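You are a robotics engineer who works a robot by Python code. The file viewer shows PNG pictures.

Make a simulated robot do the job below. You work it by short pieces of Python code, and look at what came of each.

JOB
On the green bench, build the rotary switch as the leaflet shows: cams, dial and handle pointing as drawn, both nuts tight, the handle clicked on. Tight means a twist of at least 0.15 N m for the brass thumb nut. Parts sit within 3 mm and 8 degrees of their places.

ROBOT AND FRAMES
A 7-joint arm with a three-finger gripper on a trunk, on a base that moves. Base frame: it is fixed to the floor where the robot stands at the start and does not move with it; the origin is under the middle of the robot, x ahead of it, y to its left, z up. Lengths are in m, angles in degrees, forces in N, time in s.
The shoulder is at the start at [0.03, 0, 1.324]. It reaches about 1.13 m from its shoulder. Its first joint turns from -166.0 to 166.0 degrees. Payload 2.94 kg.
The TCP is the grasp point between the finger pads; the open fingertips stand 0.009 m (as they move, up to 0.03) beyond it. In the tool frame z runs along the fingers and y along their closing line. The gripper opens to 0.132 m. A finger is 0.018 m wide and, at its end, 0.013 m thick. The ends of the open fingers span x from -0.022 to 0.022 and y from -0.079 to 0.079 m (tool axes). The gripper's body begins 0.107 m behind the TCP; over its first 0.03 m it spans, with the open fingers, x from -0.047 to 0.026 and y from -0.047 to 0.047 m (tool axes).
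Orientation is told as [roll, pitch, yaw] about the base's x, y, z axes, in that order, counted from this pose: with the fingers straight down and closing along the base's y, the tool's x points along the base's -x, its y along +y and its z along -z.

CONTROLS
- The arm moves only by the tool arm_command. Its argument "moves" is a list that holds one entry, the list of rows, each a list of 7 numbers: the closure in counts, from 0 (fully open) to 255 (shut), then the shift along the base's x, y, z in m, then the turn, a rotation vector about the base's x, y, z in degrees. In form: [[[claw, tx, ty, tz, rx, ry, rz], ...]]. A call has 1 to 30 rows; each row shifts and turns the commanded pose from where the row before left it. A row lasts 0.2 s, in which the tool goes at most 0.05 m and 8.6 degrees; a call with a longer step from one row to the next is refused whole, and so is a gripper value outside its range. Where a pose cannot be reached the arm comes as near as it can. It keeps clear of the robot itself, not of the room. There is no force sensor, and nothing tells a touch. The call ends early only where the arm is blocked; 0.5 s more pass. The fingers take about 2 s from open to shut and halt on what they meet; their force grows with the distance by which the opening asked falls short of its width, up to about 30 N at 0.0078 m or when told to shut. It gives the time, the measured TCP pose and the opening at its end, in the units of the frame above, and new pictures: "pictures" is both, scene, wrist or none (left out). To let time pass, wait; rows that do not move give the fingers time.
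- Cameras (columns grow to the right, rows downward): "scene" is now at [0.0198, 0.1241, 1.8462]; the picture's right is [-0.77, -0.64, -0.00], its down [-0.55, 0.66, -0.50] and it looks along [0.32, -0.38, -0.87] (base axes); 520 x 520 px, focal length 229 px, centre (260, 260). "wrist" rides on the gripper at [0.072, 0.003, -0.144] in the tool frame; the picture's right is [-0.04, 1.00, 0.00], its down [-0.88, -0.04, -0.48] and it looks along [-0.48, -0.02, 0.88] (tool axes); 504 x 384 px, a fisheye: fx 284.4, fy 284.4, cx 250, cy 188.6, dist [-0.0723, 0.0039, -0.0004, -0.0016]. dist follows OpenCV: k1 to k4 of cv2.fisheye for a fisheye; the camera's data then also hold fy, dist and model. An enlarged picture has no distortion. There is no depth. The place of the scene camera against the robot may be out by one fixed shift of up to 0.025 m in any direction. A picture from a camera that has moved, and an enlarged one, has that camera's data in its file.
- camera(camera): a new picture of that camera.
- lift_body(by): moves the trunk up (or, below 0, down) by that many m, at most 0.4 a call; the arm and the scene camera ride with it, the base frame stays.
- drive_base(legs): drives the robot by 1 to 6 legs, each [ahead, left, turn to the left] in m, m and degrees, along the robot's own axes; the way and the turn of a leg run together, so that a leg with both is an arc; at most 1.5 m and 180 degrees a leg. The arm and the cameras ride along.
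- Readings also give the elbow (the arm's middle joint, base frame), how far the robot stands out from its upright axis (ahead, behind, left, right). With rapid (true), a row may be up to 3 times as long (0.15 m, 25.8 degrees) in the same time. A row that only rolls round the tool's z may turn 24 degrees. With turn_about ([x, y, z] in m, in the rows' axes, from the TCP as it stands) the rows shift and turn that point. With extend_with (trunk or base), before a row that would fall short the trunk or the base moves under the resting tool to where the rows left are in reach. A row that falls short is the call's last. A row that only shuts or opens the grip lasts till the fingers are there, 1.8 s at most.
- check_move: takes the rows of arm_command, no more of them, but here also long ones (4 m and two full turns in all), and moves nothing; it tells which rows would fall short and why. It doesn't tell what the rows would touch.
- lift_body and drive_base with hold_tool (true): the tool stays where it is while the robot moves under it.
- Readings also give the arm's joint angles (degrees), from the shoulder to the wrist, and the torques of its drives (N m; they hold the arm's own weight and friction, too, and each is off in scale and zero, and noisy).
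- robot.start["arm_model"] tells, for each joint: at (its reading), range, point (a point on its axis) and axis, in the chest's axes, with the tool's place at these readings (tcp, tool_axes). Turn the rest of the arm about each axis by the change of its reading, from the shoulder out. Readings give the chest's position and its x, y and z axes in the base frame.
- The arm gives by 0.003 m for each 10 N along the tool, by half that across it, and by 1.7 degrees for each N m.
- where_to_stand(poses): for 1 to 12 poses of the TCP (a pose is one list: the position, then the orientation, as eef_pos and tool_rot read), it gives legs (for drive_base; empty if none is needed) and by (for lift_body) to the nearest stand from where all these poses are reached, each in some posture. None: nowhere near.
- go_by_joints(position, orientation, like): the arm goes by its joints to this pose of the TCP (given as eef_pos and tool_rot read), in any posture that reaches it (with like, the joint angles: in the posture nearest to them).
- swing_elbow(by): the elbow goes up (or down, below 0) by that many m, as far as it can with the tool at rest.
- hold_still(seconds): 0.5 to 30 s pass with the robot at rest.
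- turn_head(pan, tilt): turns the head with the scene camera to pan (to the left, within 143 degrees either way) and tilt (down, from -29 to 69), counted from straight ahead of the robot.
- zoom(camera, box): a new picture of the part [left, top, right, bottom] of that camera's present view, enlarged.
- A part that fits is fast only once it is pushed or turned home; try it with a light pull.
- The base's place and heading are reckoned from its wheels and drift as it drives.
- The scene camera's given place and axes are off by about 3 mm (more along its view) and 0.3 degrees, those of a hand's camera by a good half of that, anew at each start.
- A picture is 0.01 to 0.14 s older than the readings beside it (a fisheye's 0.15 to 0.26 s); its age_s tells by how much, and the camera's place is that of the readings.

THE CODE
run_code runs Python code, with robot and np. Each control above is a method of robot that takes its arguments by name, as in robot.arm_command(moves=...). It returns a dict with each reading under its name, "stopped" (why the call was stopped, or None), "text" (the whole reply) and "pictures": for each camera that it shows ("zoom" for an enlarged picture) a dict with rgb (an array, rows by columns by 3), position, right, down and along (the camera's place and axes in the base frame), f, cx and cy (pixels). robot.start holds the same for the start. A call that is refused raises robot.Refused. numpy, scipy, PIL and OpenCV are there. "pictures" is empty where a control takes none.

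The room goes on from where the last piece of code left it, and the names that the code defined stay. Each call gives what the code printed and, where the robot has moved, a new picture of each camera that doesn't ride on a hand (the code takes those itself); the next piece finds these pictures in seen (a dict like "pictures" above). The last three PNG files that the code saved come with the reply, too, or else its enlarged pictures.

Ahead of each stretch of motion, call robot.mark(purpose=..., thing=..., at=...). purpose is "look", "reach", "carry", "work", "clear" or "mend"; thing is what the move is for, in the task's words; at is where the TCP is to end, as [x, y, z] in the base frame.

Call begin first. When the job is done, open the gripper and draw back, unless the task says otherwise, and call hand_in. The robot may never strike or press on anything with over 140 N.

Request:
begin()

```text
The code runs in /workdir/runs/start0.
clock: 0.0
eef_pos: [-0.1182, -0.4878, 1.0991]
tool_rot: [0.1, 0.0, 0.0]
opening: 0.1322
joint angles: [107.0, 9.9, 34.7, 98.5, 0.0, 36.8, -107.1]
joint torques: [1.8, -33.83, -14.84, -12.42, 0.27, -0.26, 0.06]
elbow: [-0.036, -0.2159, 1.6721]
trunk travel left (down, up): [-0.388, 0.152]
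robot x, y, heading: [-0.0023, -0.0008, 0.0]
stands out: [0.27, 0.27, 0.27, 0.576]
chest position: [-0.0, -0.004, 1.322]
chest axes: [[1.0, 0.0, 0.0006], [0.0, 1.0, 0.0027], [-0.0006, -0.0027, 1.0]]
head pan, tilt: [-50.1, 59.9]
at 0 s; pictures: scene
```

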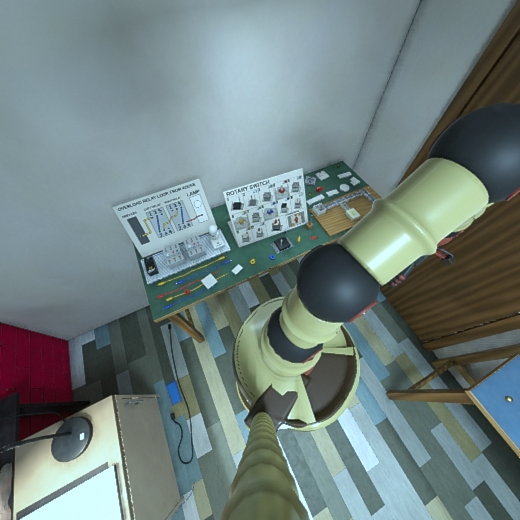

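```python
import numpy as np
from PIL import Image
print({k:v for k,v in robot.start.items() if k not in('pictures',)})
s=robot.start['pictures']['scene']; print({k:v for k,v in s.items() if k!='rgb'})
z=robot.zoom(camera='scene',box=[218,160,312,254]); Image.fromarray(z['pictures']['zoom']['rgb']).save('a.png')
print({k:v for k,v in z['pictures']['zoom'].items() if k!='rgb'}, z['pictures']['zoom']['rgb'].shape)
z=robot.zoom(camera='scene',box=[230,200,330,300]); Image.fromarray(z['pictures']['zoom']['rgb']).save('b.png')
z=robot.camera(camera='wrist'); Image.fromarray(z['pictures']['wrist']['rgb']).save('c.png')
print({k:v for k,v in z['pictures']['wrist'].items() if k!='rgb'})
```

```text
{'stopped': None, 'text': 'clock: 0.0\neef_pos: [-0.1182, -0.4878, 1.0991]\ntool_rot: [0.1, 0.0, 0.0]\nopening: 0.1322\njoint angles: [107.0, 9.9, 34.7, 98.5, 0.0, 36.8, -107.1]\njoint torques: [1.8, -33.83, -14.84, -12.42, 0.27, -0.26, 0.06]\nelbow: [-0.036, -0.2159, 1.6721]\ntrunk travel left (down, up): [-0.388, 0.152]\nrobot x, y, heading: [-0.0023, -0.0008, 0.0]\nstands out: [0.27, 0.27, 0.27, 0.576]\nchest position: [-0.0, -0.004, 1.322]\nchest axes: [[1.0, 0.0, 0.0006], [0.0, 1.0, 0.0027], [-0.0006, -0.0027, 1.0]]\nhead pan, tilt: [-50.1, 59.9]', 'clock': 0.0, 'eef_pos': [-0.1182, -0.4878, 1.0991], 'tool_rot': [0.1, 0.0, 0.0], 'opening': 0.1322, 'joint angles': [107.0, 9.9, 34.7, 98.5, 0.0, 36.8, -107.1], 'joint torques': [1.8, -33.83, -14.84, -12.42, 0.27, -0.26, 0.06], 'elbow': [-0.036, -0.2159, 1.6721], 'trunk travel left (down, up)': [-0.388, 0.152], 'robot x, y, heading': [-0.0023, -0.0008, 0.0], 'stands out': [0.27, 0.27, 0.27, 0.576], 'chest position': [-0.0, -0.004, 1.322], 'chest axes': [[1.0, 0.0, 0.0006], [0.0, 1.0, 0.0027], [-0.0006, -0.0027, 1.0]], 'head pan, tilt':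 [-50.1, 59.9], 'arm_model': {'at': [107.03, 9.94, 34.66, 98.52, 0.04, 36.79, -107.07], 'range': [[-164.0, 164.0], [-84.0, 118.0], [-26.0, 95.0], [2.0, 147.0], [-164.0, 164.0], [-115.0, 115.0], [-172.0, 172.0]], 'point': [[0.0307, 0.0032, -0.177], [0.0308, 0.0036, 0.001], [0.0196, -0.0327, 0.2214], [-0.0349, -0.2107, 0.3519], [-0.0679, -0.3185, 0.2715], [-0.1174, -0.4802, 0.0475], [-0.1174, -0.4806, -0.0225]], 'axis': [[-0.0006, -0.0027, -1.0], [0.9562, -0.2928, 0.0002], [0.9562, -0.2928, 0.0002], [0.9562, -0.2928, 0.0002], [-0.1762, -0.5761, -0.7982], [0.956, -0.2934, 0.0007], [-0.0007, -0.0045, -1.0]], 'slides': [False, False, False, False, False, False, False], 'tcp': [-0.1176, -0.4814, -0.2205], 'tool_axes': [[-1.0, -0.0001, 0.0007], [-0.0001, 1.0, -0.0045], [-0.0007, -0.0045, -1.0]]}}
{'position': array([0.0198, 0.1241, 1.8462]), 'right': array([-0.767 , -0.6417, -0.0022]), 'down': array([-0.5547,  0.6647, -0.5005]), 'along': array([ 0.3226, -0.3826, -0.8658]), 'f': 229.2, 'cx': 260.0, 'cy': 260.0, 'age_s': 0.053}
{'position': array([0.0198, 0.1241, 1.8462]), 'right': array([-0.767 , -0.6417, -0.0022]), 'down': array([-0.5547,  0.6647, -0.5005]), 'along': array([ 0.3226, -0.3826, -0.8658]), 'f': 1267.9, 'cx': 232.3, 'cy': 553.2, 'age_s': 0.053} (520, 520, 3)
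{'position': array([-0.1915, -0.484 ,  1.2429]), 'right': array([0.0433, 0.9991, 0.002 ]), 'down': array([ 0.8782, -0.039 ,  0.4765]), 'along': array([ 0.4762, -0.0189, -0.8792]), 'f': 284.4, 'cx': 250.0, 'cy': 188.6, 'fy': 284.4, 'dist': array([-0.0723,  0.0039, -0.0004, -0.0016]), 'model': 'fisheye', 'age_s': 0.185}
at 0 s; pictures: a.png, b.png, c.png
```

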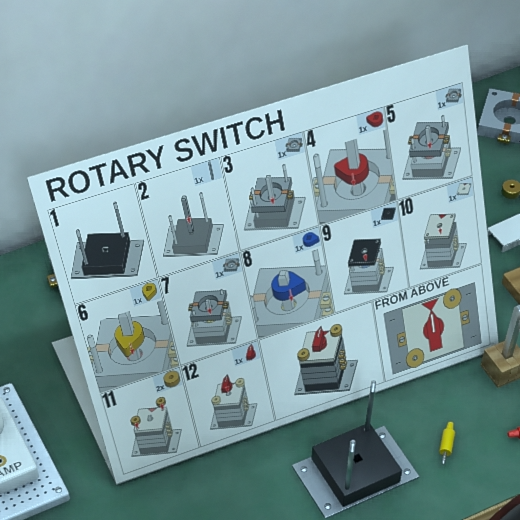

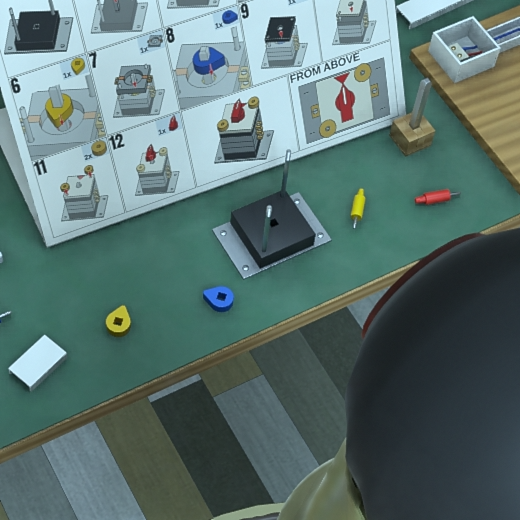

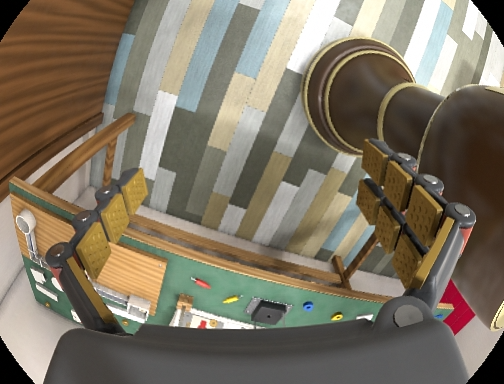

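```python
def Z(box,name,cam='scene',size=None):
    z=robot.zoom(camera=cam,box=box)['pictures']['zoom']
    im=Image.fromarray(z['rgb'])
    if size: im=im.resize(size,Image.LANCZOS)
    im.save(name); return z
Z([290,150,390,250],'a.png',size=(1040,1040))
Z([130,200,250,320],'b.png',size=(1040,1040))
Z([218,165,308,255],'c.png',size=(1040,1040));
```

```text
at 0 s; pictures: a.png, b.png, c.png
```

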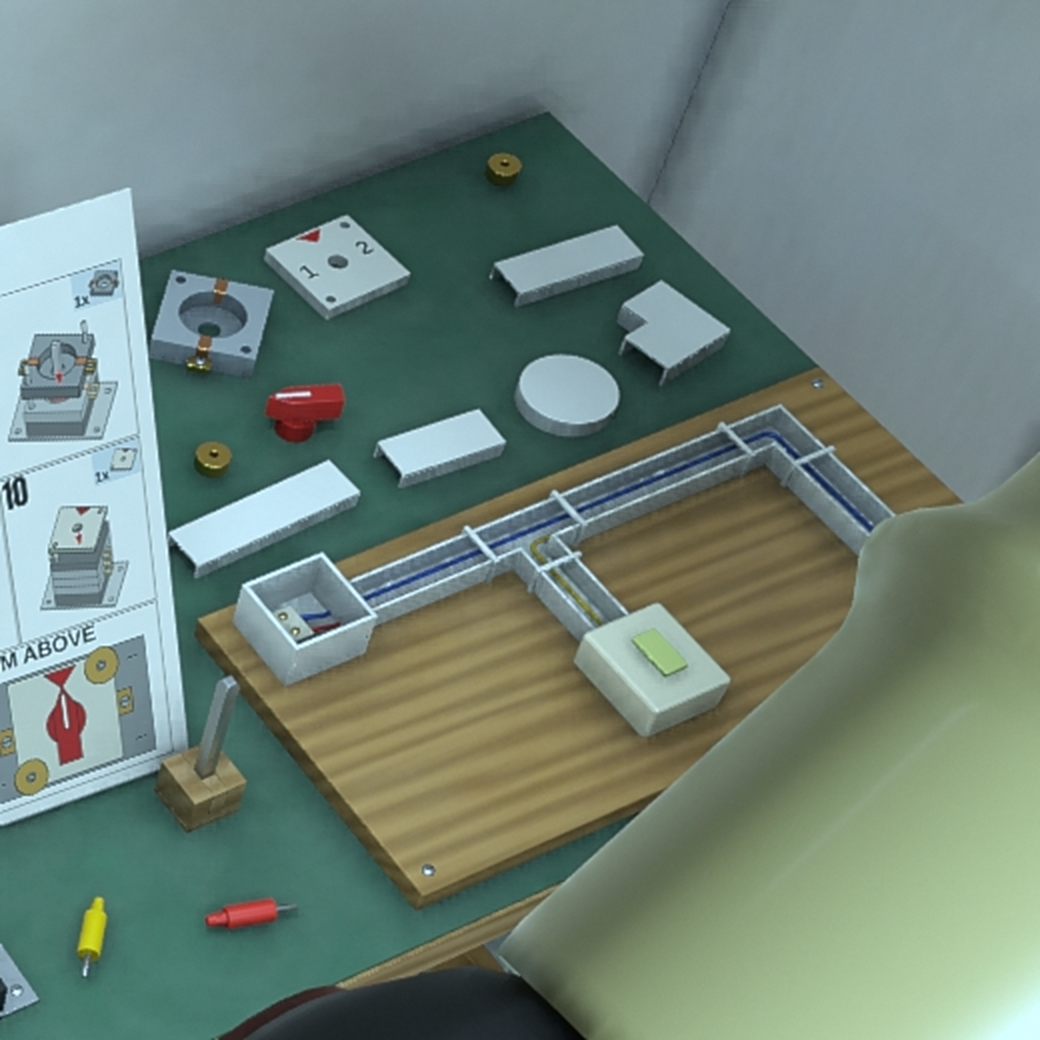

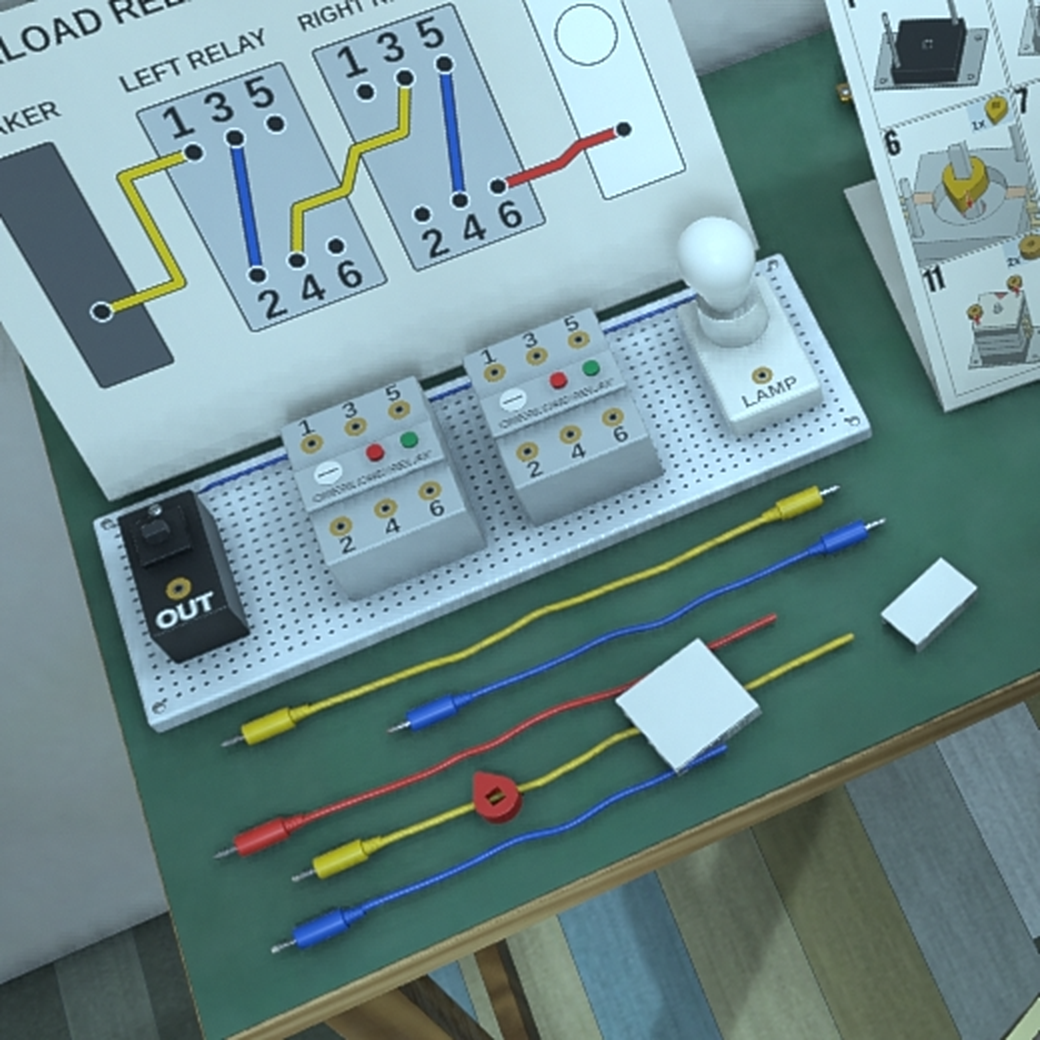

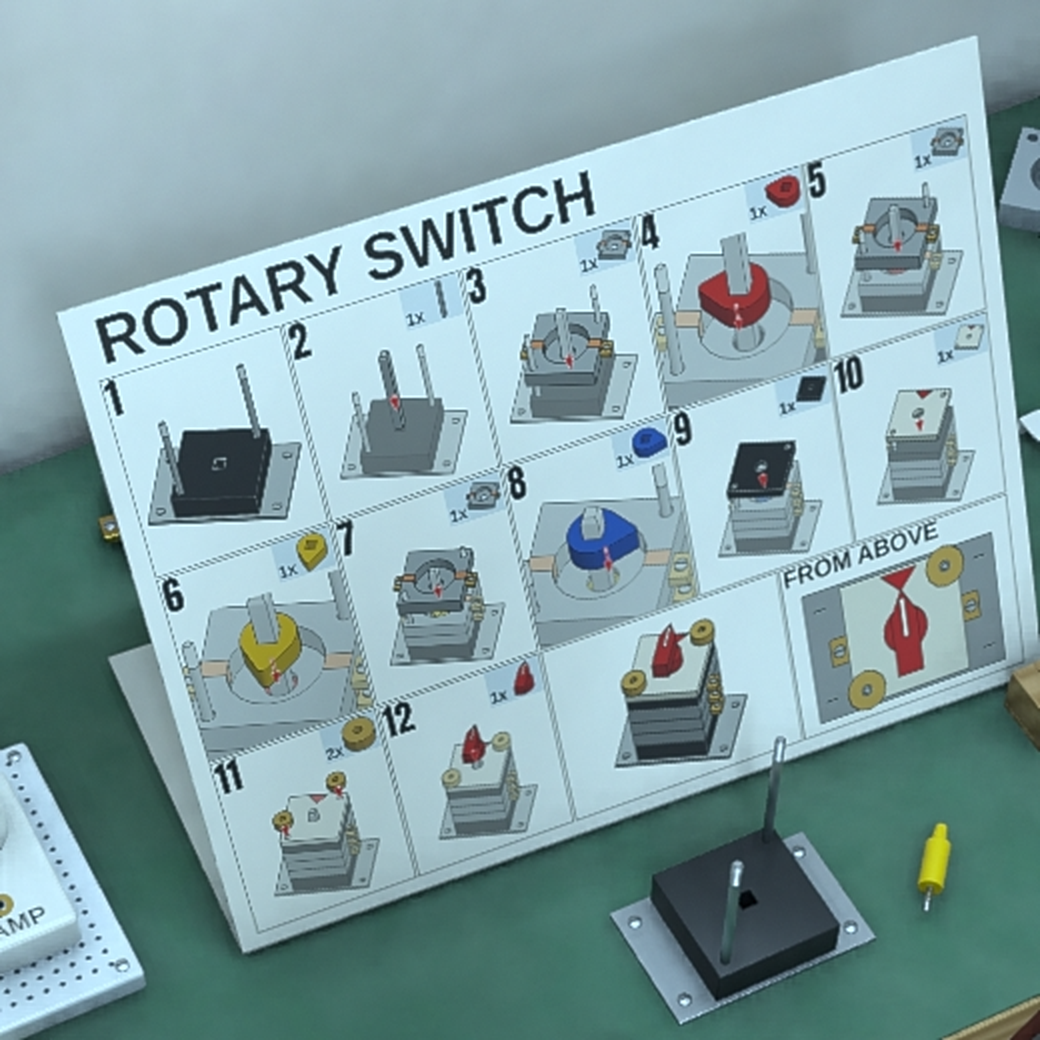

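```python
import cv2
def ray(c,u,v):
    if c.get('model')=='fisheye':
        K=np.array([[c['f'],0,c['cx']],[0,c['fy'],c['cy']],[0,0,1.]])
        p=cv2.fisheye.undistortPoints(np.array([[[u,v]]],float),K,np.array(c['dist'],float))[0,0]
    else: p=((u-c['cx'])/c['f'],(v-c['cy'])/c['f'])
    d=c['right']*p[0]+c['down']*p[1]+c['along']; return d/np.linalg.norm(d)
def hit(c,u,v,z):
    d=ray(c,u,v); return c['position']+d*(z-c['position'][2])/d[2]
def proj(c,P):
    q=np.array(P,float)-c['position']; R=np.array([c['right'],c['down'],c['along']]).T
    x=np.linalg.solve(R,q)
    if c.get('model')=='fisheye':
        K=np.array([[c['f'],0,c['cx']],[0,c['fy'],c['cy']],[0,0,1.]])
        return cv2.fisheye.distortPoints(np.array([[[x[0]/x[2],x[1]/x[2]]]]),K,np.array(c['dist'],float))[0,0]
    return np.array([c['cx']+c['f']*x[0]/x[2],c['cy']+c['f']*x[1]/x[2]])
def tri(obs):
    A=np.zeros((3,3));b=np.zeros(3);L=[]
    for c,u,v in obs:
        d=ray(c,u,v);M=np.eye(3)-np.outer(d,d);A+=M;b+=M@c['position'];L.append((M,c['position']))
    P=np.linalg.solve(A,b);return P,[round(float(np.linalg.norm(M@(P-o))),4) for M,o in L]
S0=robot.camera(camera='scene')['pictures']['scene']
W0=robot.camera(camera='wrist')['pictures']['wrist']
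for n,a,b in [('blue',(272.1,257.3),(308.5,306.5)),('yellow',(252.9,261.7),(338,316)),('ypl',(299,239.5),(232,299)),('rpl',(313.5,238),(201,283))]:
    print(n,tri([(S0,*a),(W0,*b)]))
Z([268,175,298,205],'a.png',size=(900,900))
Z([228,205,258,235],'b.png',size=(900,900))
Z([255,198,285,228],'c.png',size=(900,900));
```

```text
blue (array([ 0.35577944, -0.37015112,  0.83738276]), [0.0037, 0.0037])
yellow (array([ 0.41253487, -0.28607616,  0.83972321]), [0.0046, 0.0046])
ypl (array([ 0.31459564, -0.54913136,  0.83525533]), [0.0047, 0.0047])
rpl (array([ 0.2623045 , -0.61176704,  0.83078361]), [0.0034, 0.0034])
at 0 s; pictures: a.png, b.png, c.png
```

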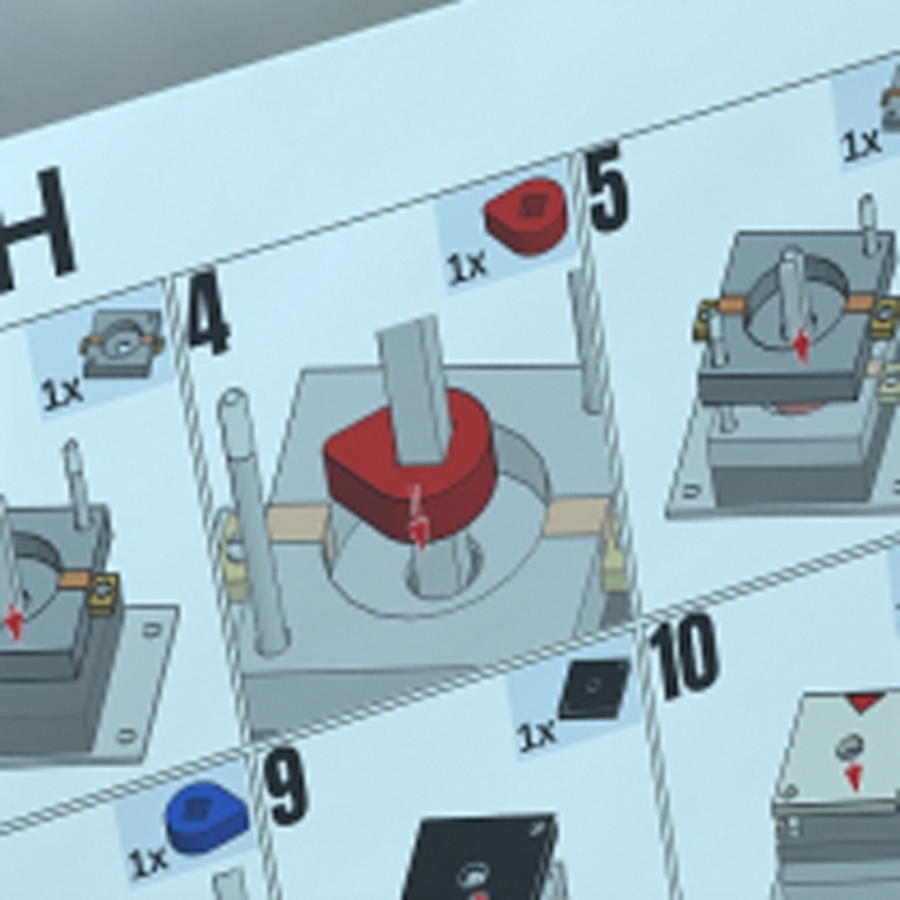

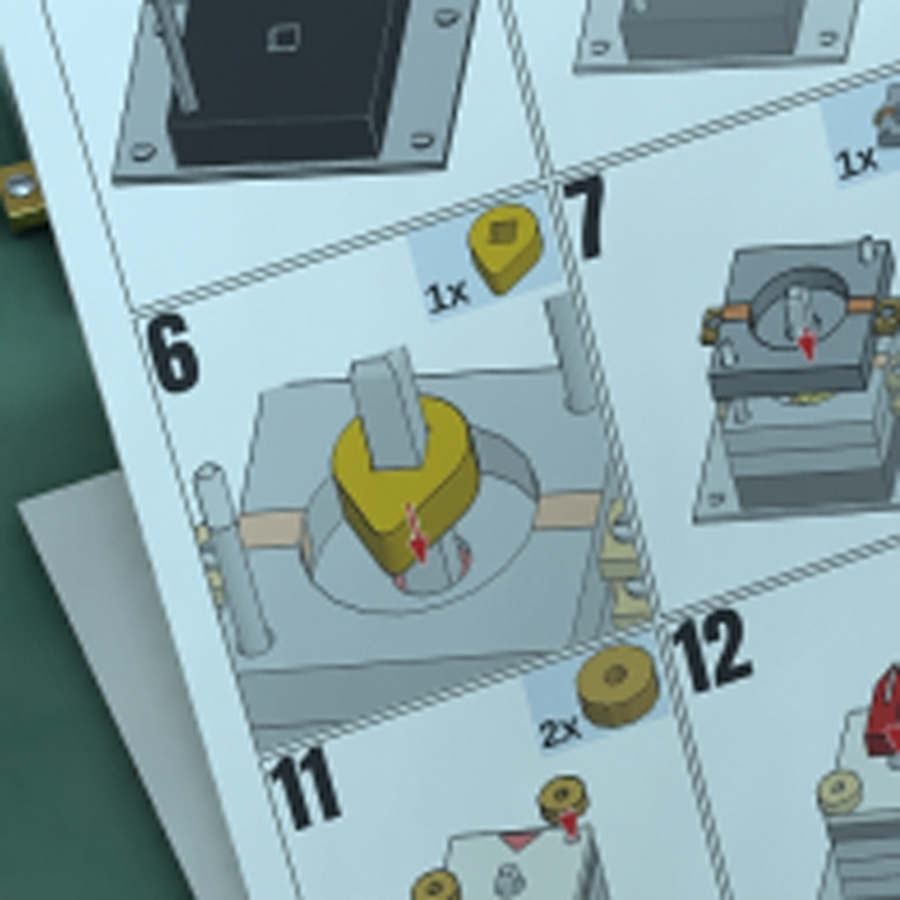

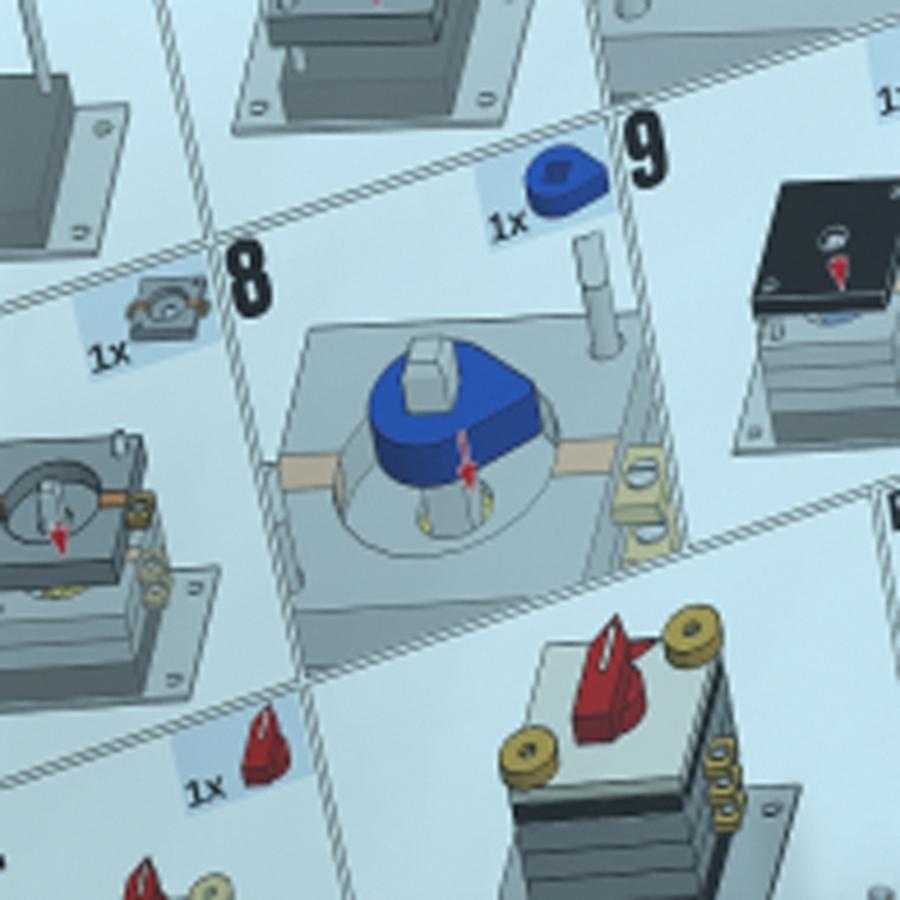

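```python
def projN(c,P):
    q=np.asarray(P,float)-c['position']; R=np.array([c['right'],c['down'],c['along']]).T
    x=q@np.linalg.inv(R).T
    if c.get('model')=='fisheye':
        r=np.hypot(x[:,0],x[:,1]); th=np.arctan2(r,x[:,2]); k=c['dist']
        td=th*(1+k[0]*th**2+k[1]*th**4+k[2]*th**6+k[3]*th**8); s=td/np.maximum(r,1e-12)
        return np.c_[c['cx']+c['f']*x[:,0]*s,c['cy']+c['fy']*x[:,1]*s]
    return np.c_[c['cx']+c['f']*x[:,0]/x[:,2],c['cy']+c['f']*x[:,1]/x[:,2]]
def ortho(c,cen,z,half,n=1000,ang=0,grid=None):
    # image up = direction ang (deg from +x)
    a=np.radians(ang);up=np.array([np.cos(a),np.sin(a)]);rt=np.array([np.sin(a),-np.cos(a)])
    g=(np.arange(n)-n/2+.5)*2*half/n;U,V=np.meshgrid(g,g)
    XY=np.array(cen[:2])+U.reshape(-1,1)*rt-V.reshape(-1,1)*up
    uv=projN(c,np.c_[XY,np.full(len(XY),z)]).astype(np.float32).reshape(n,n,2)
    im=cv2.remap(c['rgb'],uv[...,0]-.0,uv[...,1]-.0,cv2.INTER_CUBIC)
    return im
z=robot.zoom(camera='scene',box=[120,110,400,390])['pictures']['zoom']
im=ortho(z,(0.3,-0.4),0.83,1.0)
for k in range(-10,11):
    p=int(500+k*50)
    cv2.line(im,(p,0),(p,999),(255,255,0) if k%5 else (255,0,0),1);cv2.line(im,(0,p),(999,p),(255,255,0) if k%5 else (255,0,0),1)
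Image.fromarray(im).save('a.png')
for n,u,v in [('FL',153.5,320),('BR',343,161),('frontedge',230,287),('frontedge2',300,256),('base',283,244),('leafBL',239.5,247),('leafBR',307.5,222.5),('leafback',227.5,222),('spindle',309.5,226),('wafer',310.5,181),('dial',322.5,175.5),('nut1',338.5,166),('nut2',310.5,194),('handle',318.5,190.5),('redcam',187.3,292)]:
    print(n,hit(S0,u,v,0.83).round(3))
```

```text
FL [0.565 0.216 0.83 ]
BR [ 0.464 -1.285  0.83 ]
frontedge [ 0.413 -0.118  0.83 ]
frontedge2 [ 0.255 -0.476  0.83 ]
base [ 0.367 -0.479  0.83 ]
leafBL [ 0.533 -0.316  0.83 ]
leafBR [ 0.349 -0.685  0.83 ]
leafback [ 0.699 -0.398  0.83 ]
spindle [ 0.327 -0.671  0.83 ]
wafer [ 0.525 -0.979  0.83 ]
dial [ 0.494 -1.072  0.83 ]
nut1 [ 0.461 -1.22   0.83 ]
nut2 [ 0.461 -0.883  0.83 ]
handle [ 0.439 -0.94   0.83 ]
redcam [0.551 0.03  0.83 ]
at 0 s; pictures: a.png
```

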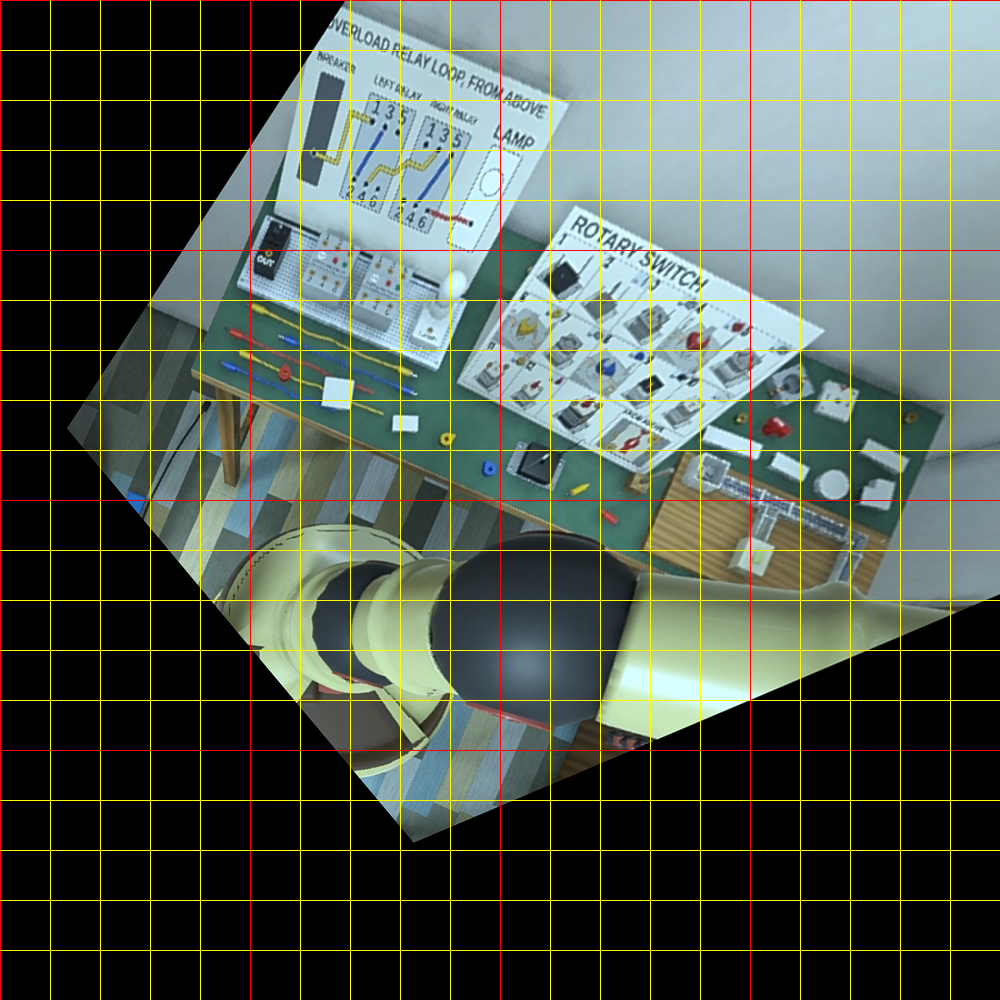

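```python
TH=np.radians(-24.1);EA=np.array([np.cos(TH),np.sin(TH),0]);EL=np.array([-np.sin(TH),np.cos(TH),0]);EZ=np.array([0,0,1.])
def al(P): return np.array([P@EA,P@EL,P[2]])
def xyz(a,l,z): return a*EA+l*EL+z*EZ
for n,u,v in [('FL',153.5,320),('BR',343,161),('base',283,244),('leafBL',239.2,247.3),('leafBR',307.5,222.5),('leafback',227.4,222),('spindle',309.5,226),('wafer',310.5,181),('dial',322.5,175.5),('nut1',338.5,166),('nut2',310.5,194),('handle',318.5,190.5),('redcam',187.3,292),('hid',227.5,210.7)]:
    print(n,al(hit(S0,u,v,0.83)).round(3))
for n,u,v,l in [('TL',223.1,192,-0.072),('TR',302.5,168.1,-0.485),('otherTR',200.5,179,0.02)]:
    d=ray(S0,u,v);t=(l-S0['position']@EL)/(d@EL);print(n,al(S0['position']+t*d).round(3))
Z([0,130,260,384],'a.png',cam='wrist',size=(1000,1000))
Z([200,200,460,384],'b.png',cam='wrist')
Z([300,200,520,420],'c.png',size=(800,800));
```

```text
FL [0.427 0.427 0.83 ]
BR [ 0.949 -0.984  0.83 ]
base [ 0.531 -0.287  0.83 ]
leafBL [ 0.615 -0.069  0.83 ]
leafBR [ 0.599 -0.482  0.83 ]
leafback [ 0.801 -0.077  0.83 ]
spindle [ 0.572 -0.479  0.83 ]
wafer [ 0.879 -0.679  0.83 ]
dial [ 0.888 -0.777  0.83 ]
nut1 [ 0.92  -0.926  0.83 ]
nut2 [ 0.781 -0.618  0.83 ]
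handle [ 0.785 -0.678  0.83 ]
redcam [0.49  0.253 0.83 ]
hid [ 0.879 -0.109  0.83 ]
TL [ 0.751 -0.072  1.099]
TR [ 0.737 -0.485  1.094]
otherTR [0.685 0.02  1.258]
at 0 s; pictures: a.png, b.png, c.png
```

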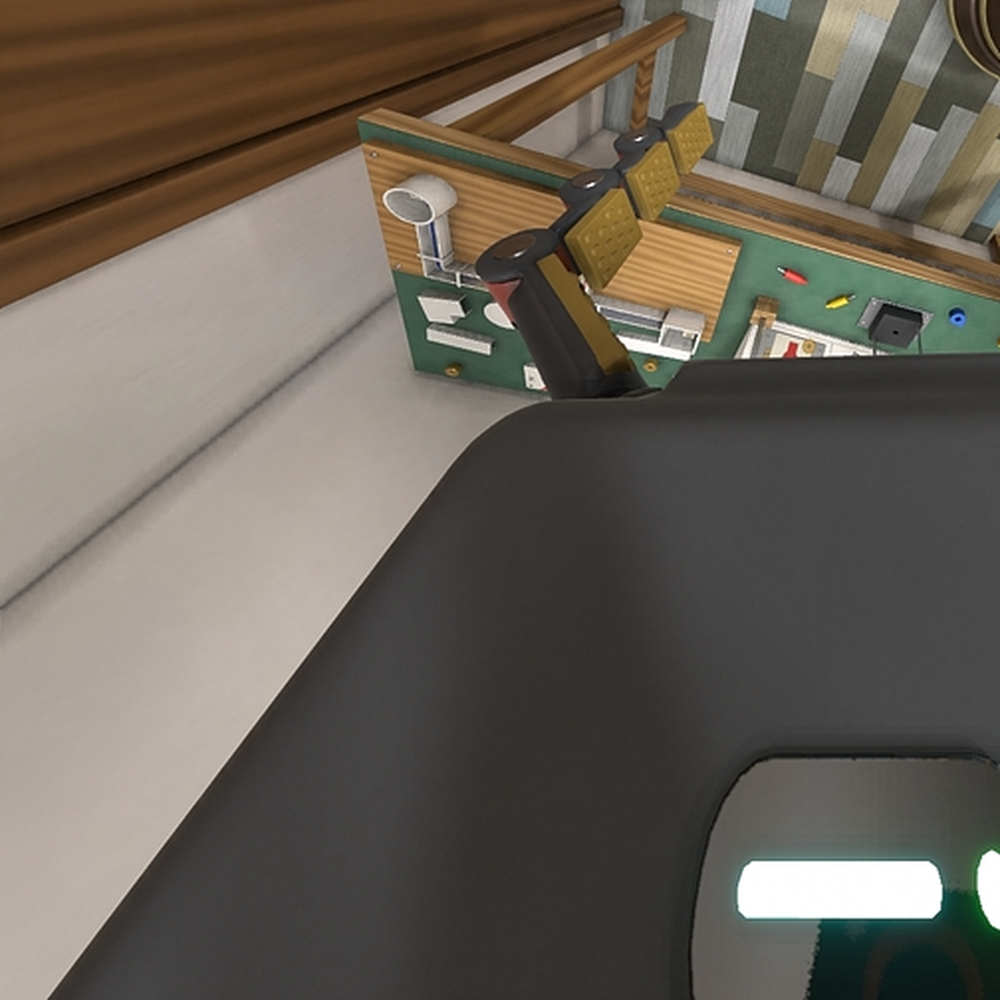

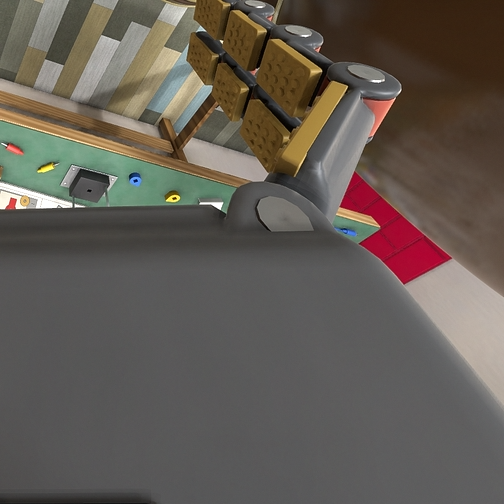

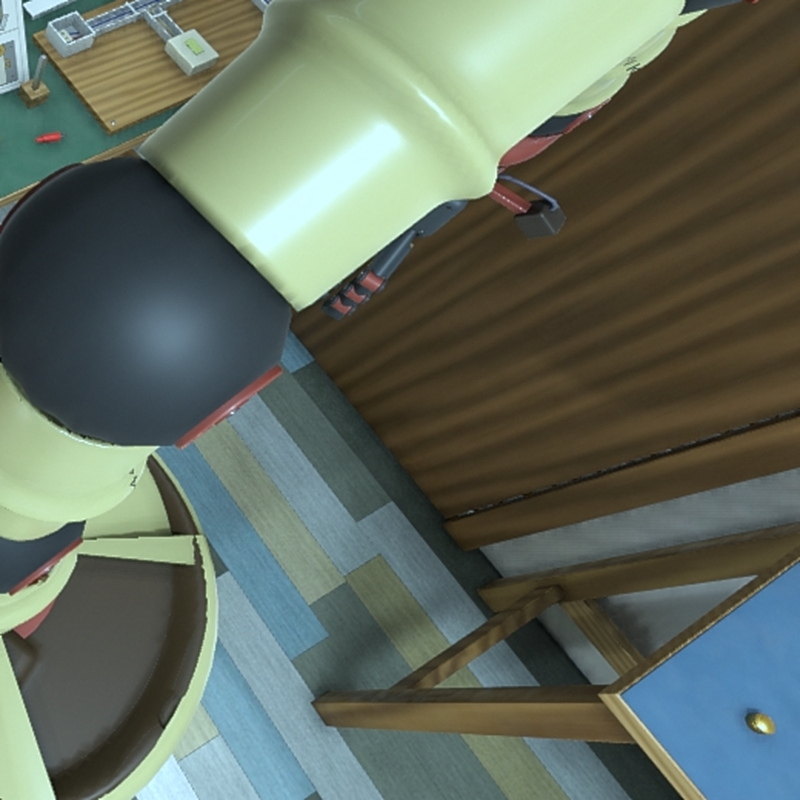

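```python
for n,u,v in [('door1',423,343),('door2',380.5,287),('door3',432,351),('blueleg',387,396),('benchleg',201,341),('wallL',100,333),('wallL2',140,311),('cab',168,395)]:
    print(n,al(hit(S0,u,v,0.0)).round(3))
for n,u,v in [('wallfloor1',165,213),('wallfloor2',240,238),('wallfloor3',330,260),('corner',104,117),('legR',134,116),('legL',347,283)]:
    print(n,al(hit(W0,u,v,0.0)).round(3))
am=robot.start['arm_model']
from scipy.spatial.transform import Rotation as Rot
from scipy.optimize import least_squares
AQ=np.array(am['at']);AP=np.array(am['point']);AX=np.array(am['axis']);AX/=np.linalg.norm(AX,axis=1)[:,None]
def fk(q):
    R=np.eye(3);t=np.zeros(3);pts=[]
    for i in range(7):
        pts.append(R@AP[i]+t)
        Ri=Rot.from_rotvec(AX[i]*np.radians(q[i]-AQ[i])).as_matrix()
        t=R@(AP[i]-Ri@AP[i])+t;R=R@Ri
    return R@np.array(am['tcp'])+t,R@np.array(am['tool_axes']).T,np.array(pts)
print(fk([0,0,0,0,0,0,0]))
print(fk([0,90,0,2,0,90,0]))
def pose(a,l,z,yaw): return list(np.round(xyz(a,l,z),4))+[0,0,yaw]
P=[pose(.531,-.287,.87,-24),pose(.531,-.287,1.05,-24),pose(.49,.253,.86,-24),pose(.88,-.68,.86,-24),pose(.88,-.15,.86,-24),pose(.88,-.15,1.17,-24)]
print(robot.where_to_stand(poses=P)['text'])
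print(robot.where_to_stand(poses=P+[pose(.92,-.926,.86,-24)])['text'])
Z([180,280,400,500],'a.png',size=(800,800));Z([280,0,504,224],'b.png',cam='wrist');
```

```text
door1 [-0.284 -1.145  0.   ]
door2 [ 0.224 -1.165  0.   ]
door3 [-0.356 -1.162  0.   ]
blueleg [-0.435 -0.656 -0.   ]
benchleg [0.479 0.384 0.   ]
wallL [0.885 1.079 0.   ]
wallL2 [0.926 0.76  0.   ]
cab [0.236 0.706 0.   ]
wallfloor1 [ 0.958 -0.644  0.   ]
wallfloor2 [ 0.959 -0.206  0.   ]
wallfloor3 [0.933 0.375 0.   ]
corner [ 0.538 -1.095  0.   ]
legR [ 0.485 -0.929 -0.   ]
legL [1.088 0.621 0.   ]
(array([0.03140774, 0.00687374, 1.12891466]), array([[ 1.00000013e+00, -2.40855551e-04,  4.20536970e-04],
       [ 2.36574010e-04,  1.00000649e+00,  2.68613343e-03],
       [-4.20719687e-04, -2.68596166e-03,  1.00000667e+00]]), array([[ 0.0307    ,  0.0032    , -0.177     ],
       [ 0.03088586,  0.0036977 ,  0.00099968],
       [ 0.03101021,  0.0042686 ,  0.22464885],
       [ 0.07267809,  0.00491088,  0.44813906],
       [ 0.03119433,  0.00525947,  0.58024877],
       [ 0.03130056,  0.00599107,  0.86091333],
       [ 0.0312631 ,  0.00625087,  0.93091398]]))
(array([ 0.88253484,  0.00313691, -0.28168113]), array([[-9.99376327e-01, -5.09400170e-05, -3.53201343e-02],
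       [ 3.98617128e-05,  1.00000659e+00, -2.65924285e-03],
       [ 3.53193461e-02, -2.65917219e-03, -9.99382888e-01]]), array([[ 3.07000000e-02,  3.20000000e-03, -1.77000000e-01],
       [ 3.08858569e-02,  3.69770293e-03,  9.99684688e-04],
       [ 2.54535749e-01,  3.67942574e-03,  8.75387094e-04],
       [ 4.78026877e-01,  3.61658861e-03, -4.07924852e-02],
       [ 6.11504332e-01,  3.72106438e-03, -3.94471415e-03],
       [ 8.91995161e-01,  3.68680184e-03, -1.38459114e-02],
       [ 8.89589572e-01,  3.57243637e-03, -8.38056145e-02]]))
legs: [[0.075, -0.45, 0.0]]
by: 0.0
legs: [[0.075, -0.525, 0.0]]
by: 0.0
at 0 s; pictures: scene, a.png, b.png
```

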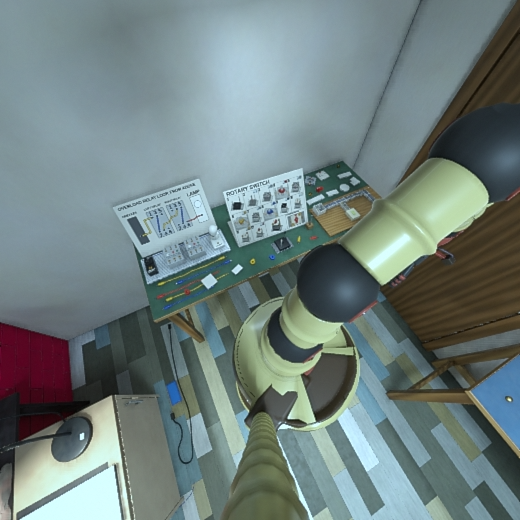

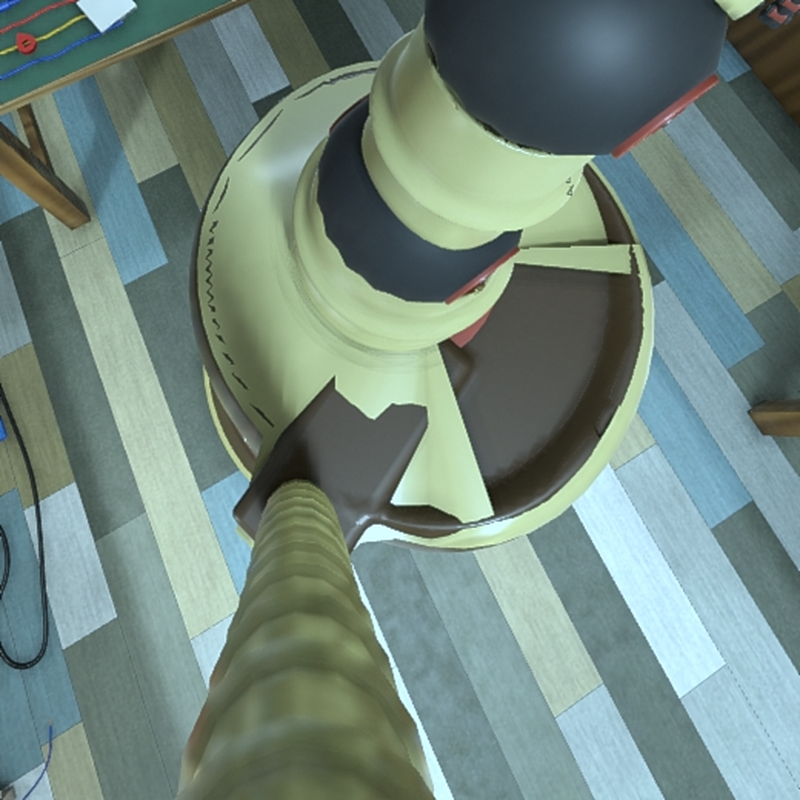

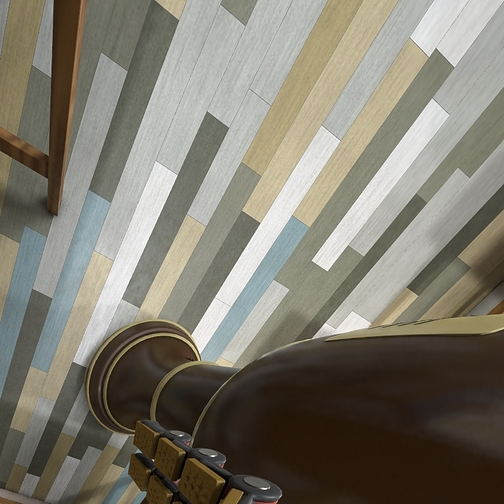

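```python
def sil(c,u,v):
    d=ray(c,u,v);o=c['position'];t=-(o[:2]@d[:2])/(d[:2]@d[:2]);P=o+t*d;return round(np.hypot(*P[:2]),3),round(P[2],3)
Image.fromarray(W0['rgb'][:260,280:]).resize((896,1040),Image.LANCZOS).save('a.png')
for uv in [(352,38),(385,83),(410,85),(440,95),(460,86),(490,85),(362,155),(420,170)]: print(uv,sil(W0,*uv))
for uv in [(233,360),(240,330),(359,370),(355,390)]: print(uv,sil(S0,*uv))
```

```text
(352, 38) (np.float64(0.264), np.float64(0.053))
(385, 83) (np.float64(0.09), np.float64(0.267))
(410, 85) (np.float64(0.114), np.float64(0.455))
(440, 95) (np.float64(0.118), np.float64(0.625))
(460, 86) (np.float64(0.16), np.float64(0.719))
(490, 85) (np.float64(0.188), np.float64(0.838))
(362, 155) (np.float64(0.191), np.float64(0.432))
(420, 170) (np.float64(0.098), np.float64(0.671))
(233, 360) (np.float64(0.125), np.float64(1.893))
(240, 330) (np.float64(0.118), np.float64(1.671))
(359, 370) (np.float64(0.063), np.float64(1.571))
(355, 390) (np.float64(0.08), np.float64(1.576))
at 0 s; pictures: a.png
```

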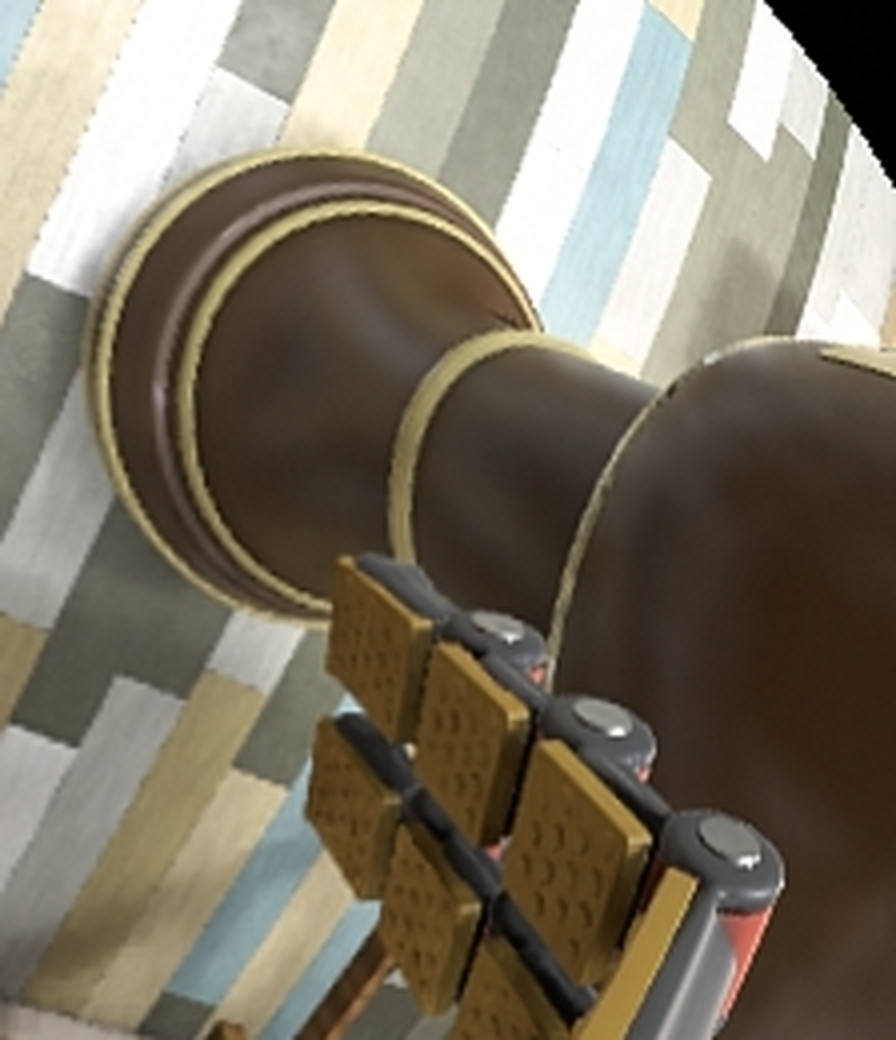

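```python
zr=Z([340,125,490,305],'a.png',cam='wrist',size=None);print(zr['rgb'].shape)
zl=Z([30,150,170,330],'b.png',cam='wrist')
Z([295,208,325,238],'c.png',size=(900,900))
def toolR(rot): return Rot.from_euler('xyz',rot,degrees=True).as_matrix()@np.diag([-1.,1,-1])
R0=toolR(robot.start['tool_rot']);p0=np.array(robot.start['eef_pos'])
print(R0.T@(W0['position']-p0),R0.T@W0['right'],R0.T@W0['down'],R0.T@W0['along'])
```

```text
(504, 504, 3)
[ 0.0733      0.00405097 -0.14379315] [-4.33000000e-02  9.99101969e-01 -2.56239383e-04] [-0.8782     -0.03816829 -0.47656734] [-0.4762     -0.02043446  0.87916567]
at 0 s; pictures: a.png, b.png, c.png
```

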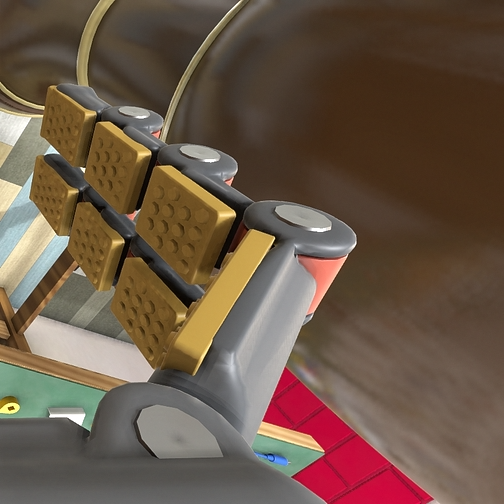

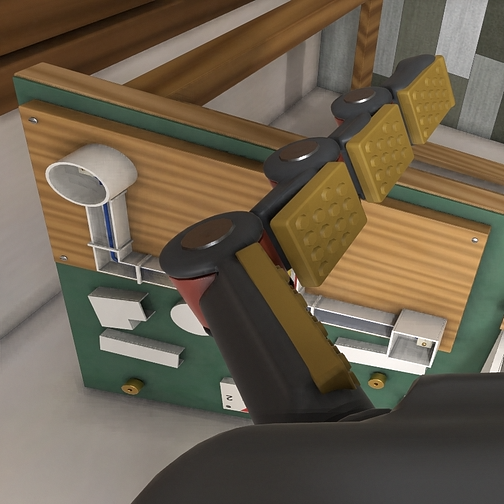

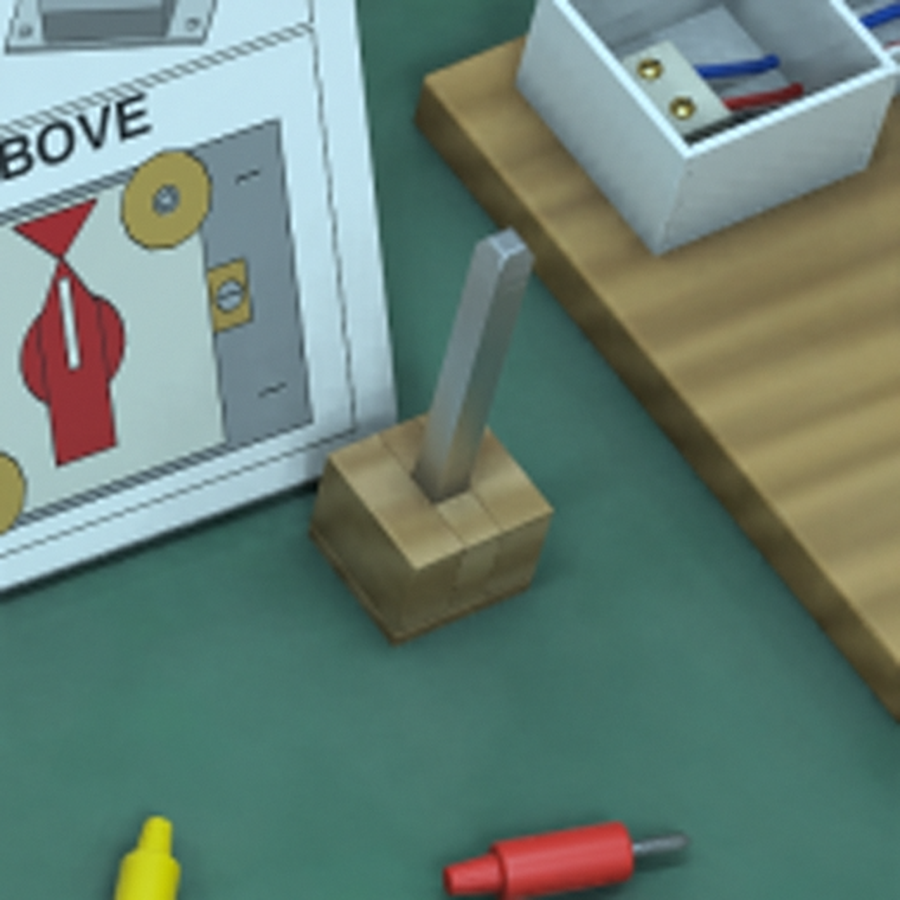

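```python
def totool(c,rd):
    R=toolR(rd['tool_rot']);p=np.array(rd['eef_pos']);d=dict(c)
    d['position']=R.T@(c['position']-p)
    for k in('right','down','along'): d[k]=R.T@c[k]
    return d
def hity(c,u,v,y,ax=1):
    d=ray(c,u,v);return c['position']+d*(y-c['position'][ax])/d[ax]
t=totool(zr,robot.start)
for n,u,v in [('A tip near',47,87),('A tip far',40,135),('A1 b near',88,116),('A1 b far',73,167),('A2',96,121),('A2',84,177),('A2',141,152),('A2',119,213),('A3',155,168),('A3',134,232),('A3',224,213),('A3',190,284),('B tip near',37,157),('B tip far',30,197),('B1',70,192),('B1',60,235),('B3',130,259),('B3',112,308)]:
    print(n,(hity(t,u,v,0.066)*1000).round(1))
t=totool(zl,robot.start)
for n,u,v in [('tip near',441,56),('tip far',455,102),('1',405,94),('1',425,144),('2',398,104),('2',414,155),('2',356,143),('2',380,201),('3',343,162),('3',367,222),('3',279,214),('3',318,287)]:
    print(n,(hity(t,u,v,-0.066)*1000).round(1))
```

```text
A tip near [24.3 66.  -1.5]
A tip far [ 7.8 66.  -2.4]
A1 b near [ 25.4  66.  -29.6]
A1 b far [  9.   66.  -27.6]
A2 [ 25.8  66.  -34. ]
A2 [  9.4  66.  -34.4]
A2 [ 26.7  66.  -54.1]
A2 [  9.8  66.  -52.7]
A3 [ 25.8  66.  -59.8]
A3 [  9.2  66.  -59.5]
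A3 [ 27.3  66.  -78.9]
A3 [ 10.6  66.  -78. ]
B tip near [-0.2 66.  -3. ]
B tip far [-16.5  66.   -2.9]
B1 [  1.3  66.  -29. ]
B1 [-14.4  66.  -28.6]
B3 [  2.6  66.  -60.9]
B3 [-13.6  66.  -60. ]
tip near [  8.3 -66.    7.7]
tip far [-10.1 -66.    9.2]
1 [  9.1 -66.  -20.1]
1 [ -9.5 -66.  -17.7]
2 [  8.6 -66.  -25. ]
2 [ -8.2 -66.  -25.1]
2 [ 10.4 -66.  -46.5]
2 [ -7.6 -66.  -45.9]
3 [  9.6 -66.  -52.8]
3 [ -8.  -66.  -52.9]
3 [ 12.7 -66.  -73.1]
3 [ -7.1 -66.  -72.8]
at 0 s; pictures: none, as the robot has not moved
```

```python
goal=xyz(0.175,-0.46,0)[:2]-np.array([-0.0023,-0.0008]);th=TH
M=np.array([[np.sin(th)/th,-(1-np.cos(th))/th],[(1-np.cos(th))/th,np.sin(th)/th]])
v=np.linalg.solve(M,goal);print(goal,v)
robot.mark(purpose='reach',thing='spindle',at=[float(x) for x in xyz(0.572,-0.479,0.93)])
r=robot.drive_base(legs=[[float(v[0]),float(v[1]),-24.1]]);print(r['text'])
r=robot.turn_head(pan=0,tilt=62);print(r['text'])
S1=r['pictures']['scene'];print({k:v for k,v in S1.items() if k!='rgb'})
```

```text
[-0.02578603 -0.49056155] [ 0.07776634 -0.48873054]
clock: 3.6
eef_pos: [-0.3222, -0.8974, 1.1004]
tool_rot: [0.1, -0.1, -23.3]
opening: 0.1322
joint angles: [107.1, 9.8, 34.6, 98.6, 0.1, 36.9, -107.1]
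joint torques: [1.17, -32.74, -14.83, -12.11, 0.1, -0.26, 0.18]
elbow: [-0.1392, -0.6836, 1.674]
trunk travel left (down, up): [-0.388, 0.152]
robot x, y, heading: [-0.0227, -0.4997, -23.3]
stands out: [0.27, 0.286, 0.27, 0.574]
chest position: [-0.0233, -0.5006, 1.3229]
chest axes: [[0.9187, -0.395, 0.0007], [0.395, 0.9187, 0.0022], [-0.0015, -0.0017, 1.0]]
head pan, tilt: [-50.1, 59.9]
clock: 5.2
eef_pos: [-0.3222, -0.899, 1.0976]
tool_rot: [0.1, -0.1, -23.3]
opening: 0.1322
joint angles: [107.0, 10.0, 34.6, 98.4, 0.1, 36.9, -107.1]
joint torques: [1.81, -33.47, -13.85, -13.21, 0.24, -0.23, 0.13]
elbow: [-0.1378, -0.6827, 1.6753]
trunk travel left (down, up): [-0.388, 0.152]
robot x, y, heading: [-0.0225, -0.4994, -23.3]
stands out: [0.27, 0.286, 0.27, 0.576]
chest position: [-0.0234, -0.501, 1.3229]
chest axes: [[0.9187, -0.3949, 0.0006], [0.3949, 0.9187, 0.0027], [-0.0016, -0.0023, 1.0]]
head pan, tilt: [0.0, 62.0]
{'position': array([ 0.0936, -0.3455,  1.8435]), 'right': array([-0.3952, -0.9186, -0.0027]), 'down': array([-0.8106,  0.3502, -0.4693]), 'along': array([ 0.4321, -0.1833, -0.883 ]), 'f': 229.2, 'cx': 260.0, 'cy': 260.0, 'age_s': 0.038}
at 5 s; pictures: scene
```

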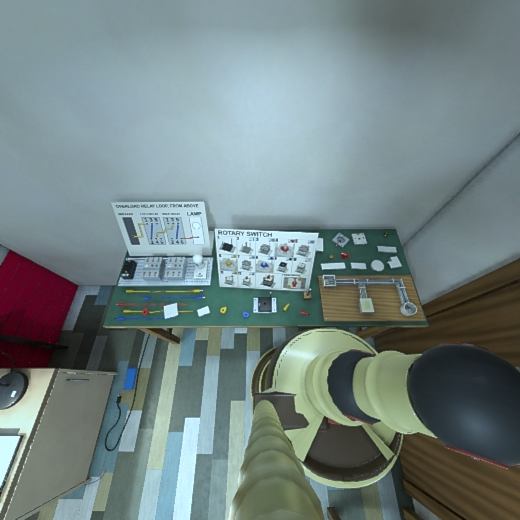

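```python
za=Z([235,255,322,342],'a.png',size=(1040,1040))
zb=Z([310,215,410,315],'b.png',size=(1040,1040))
zc=Z([212,205,326,319],'c.png',size=(1040,1040))
```

```text
at 5 s; pictures: a.png, b.png, c.png
```

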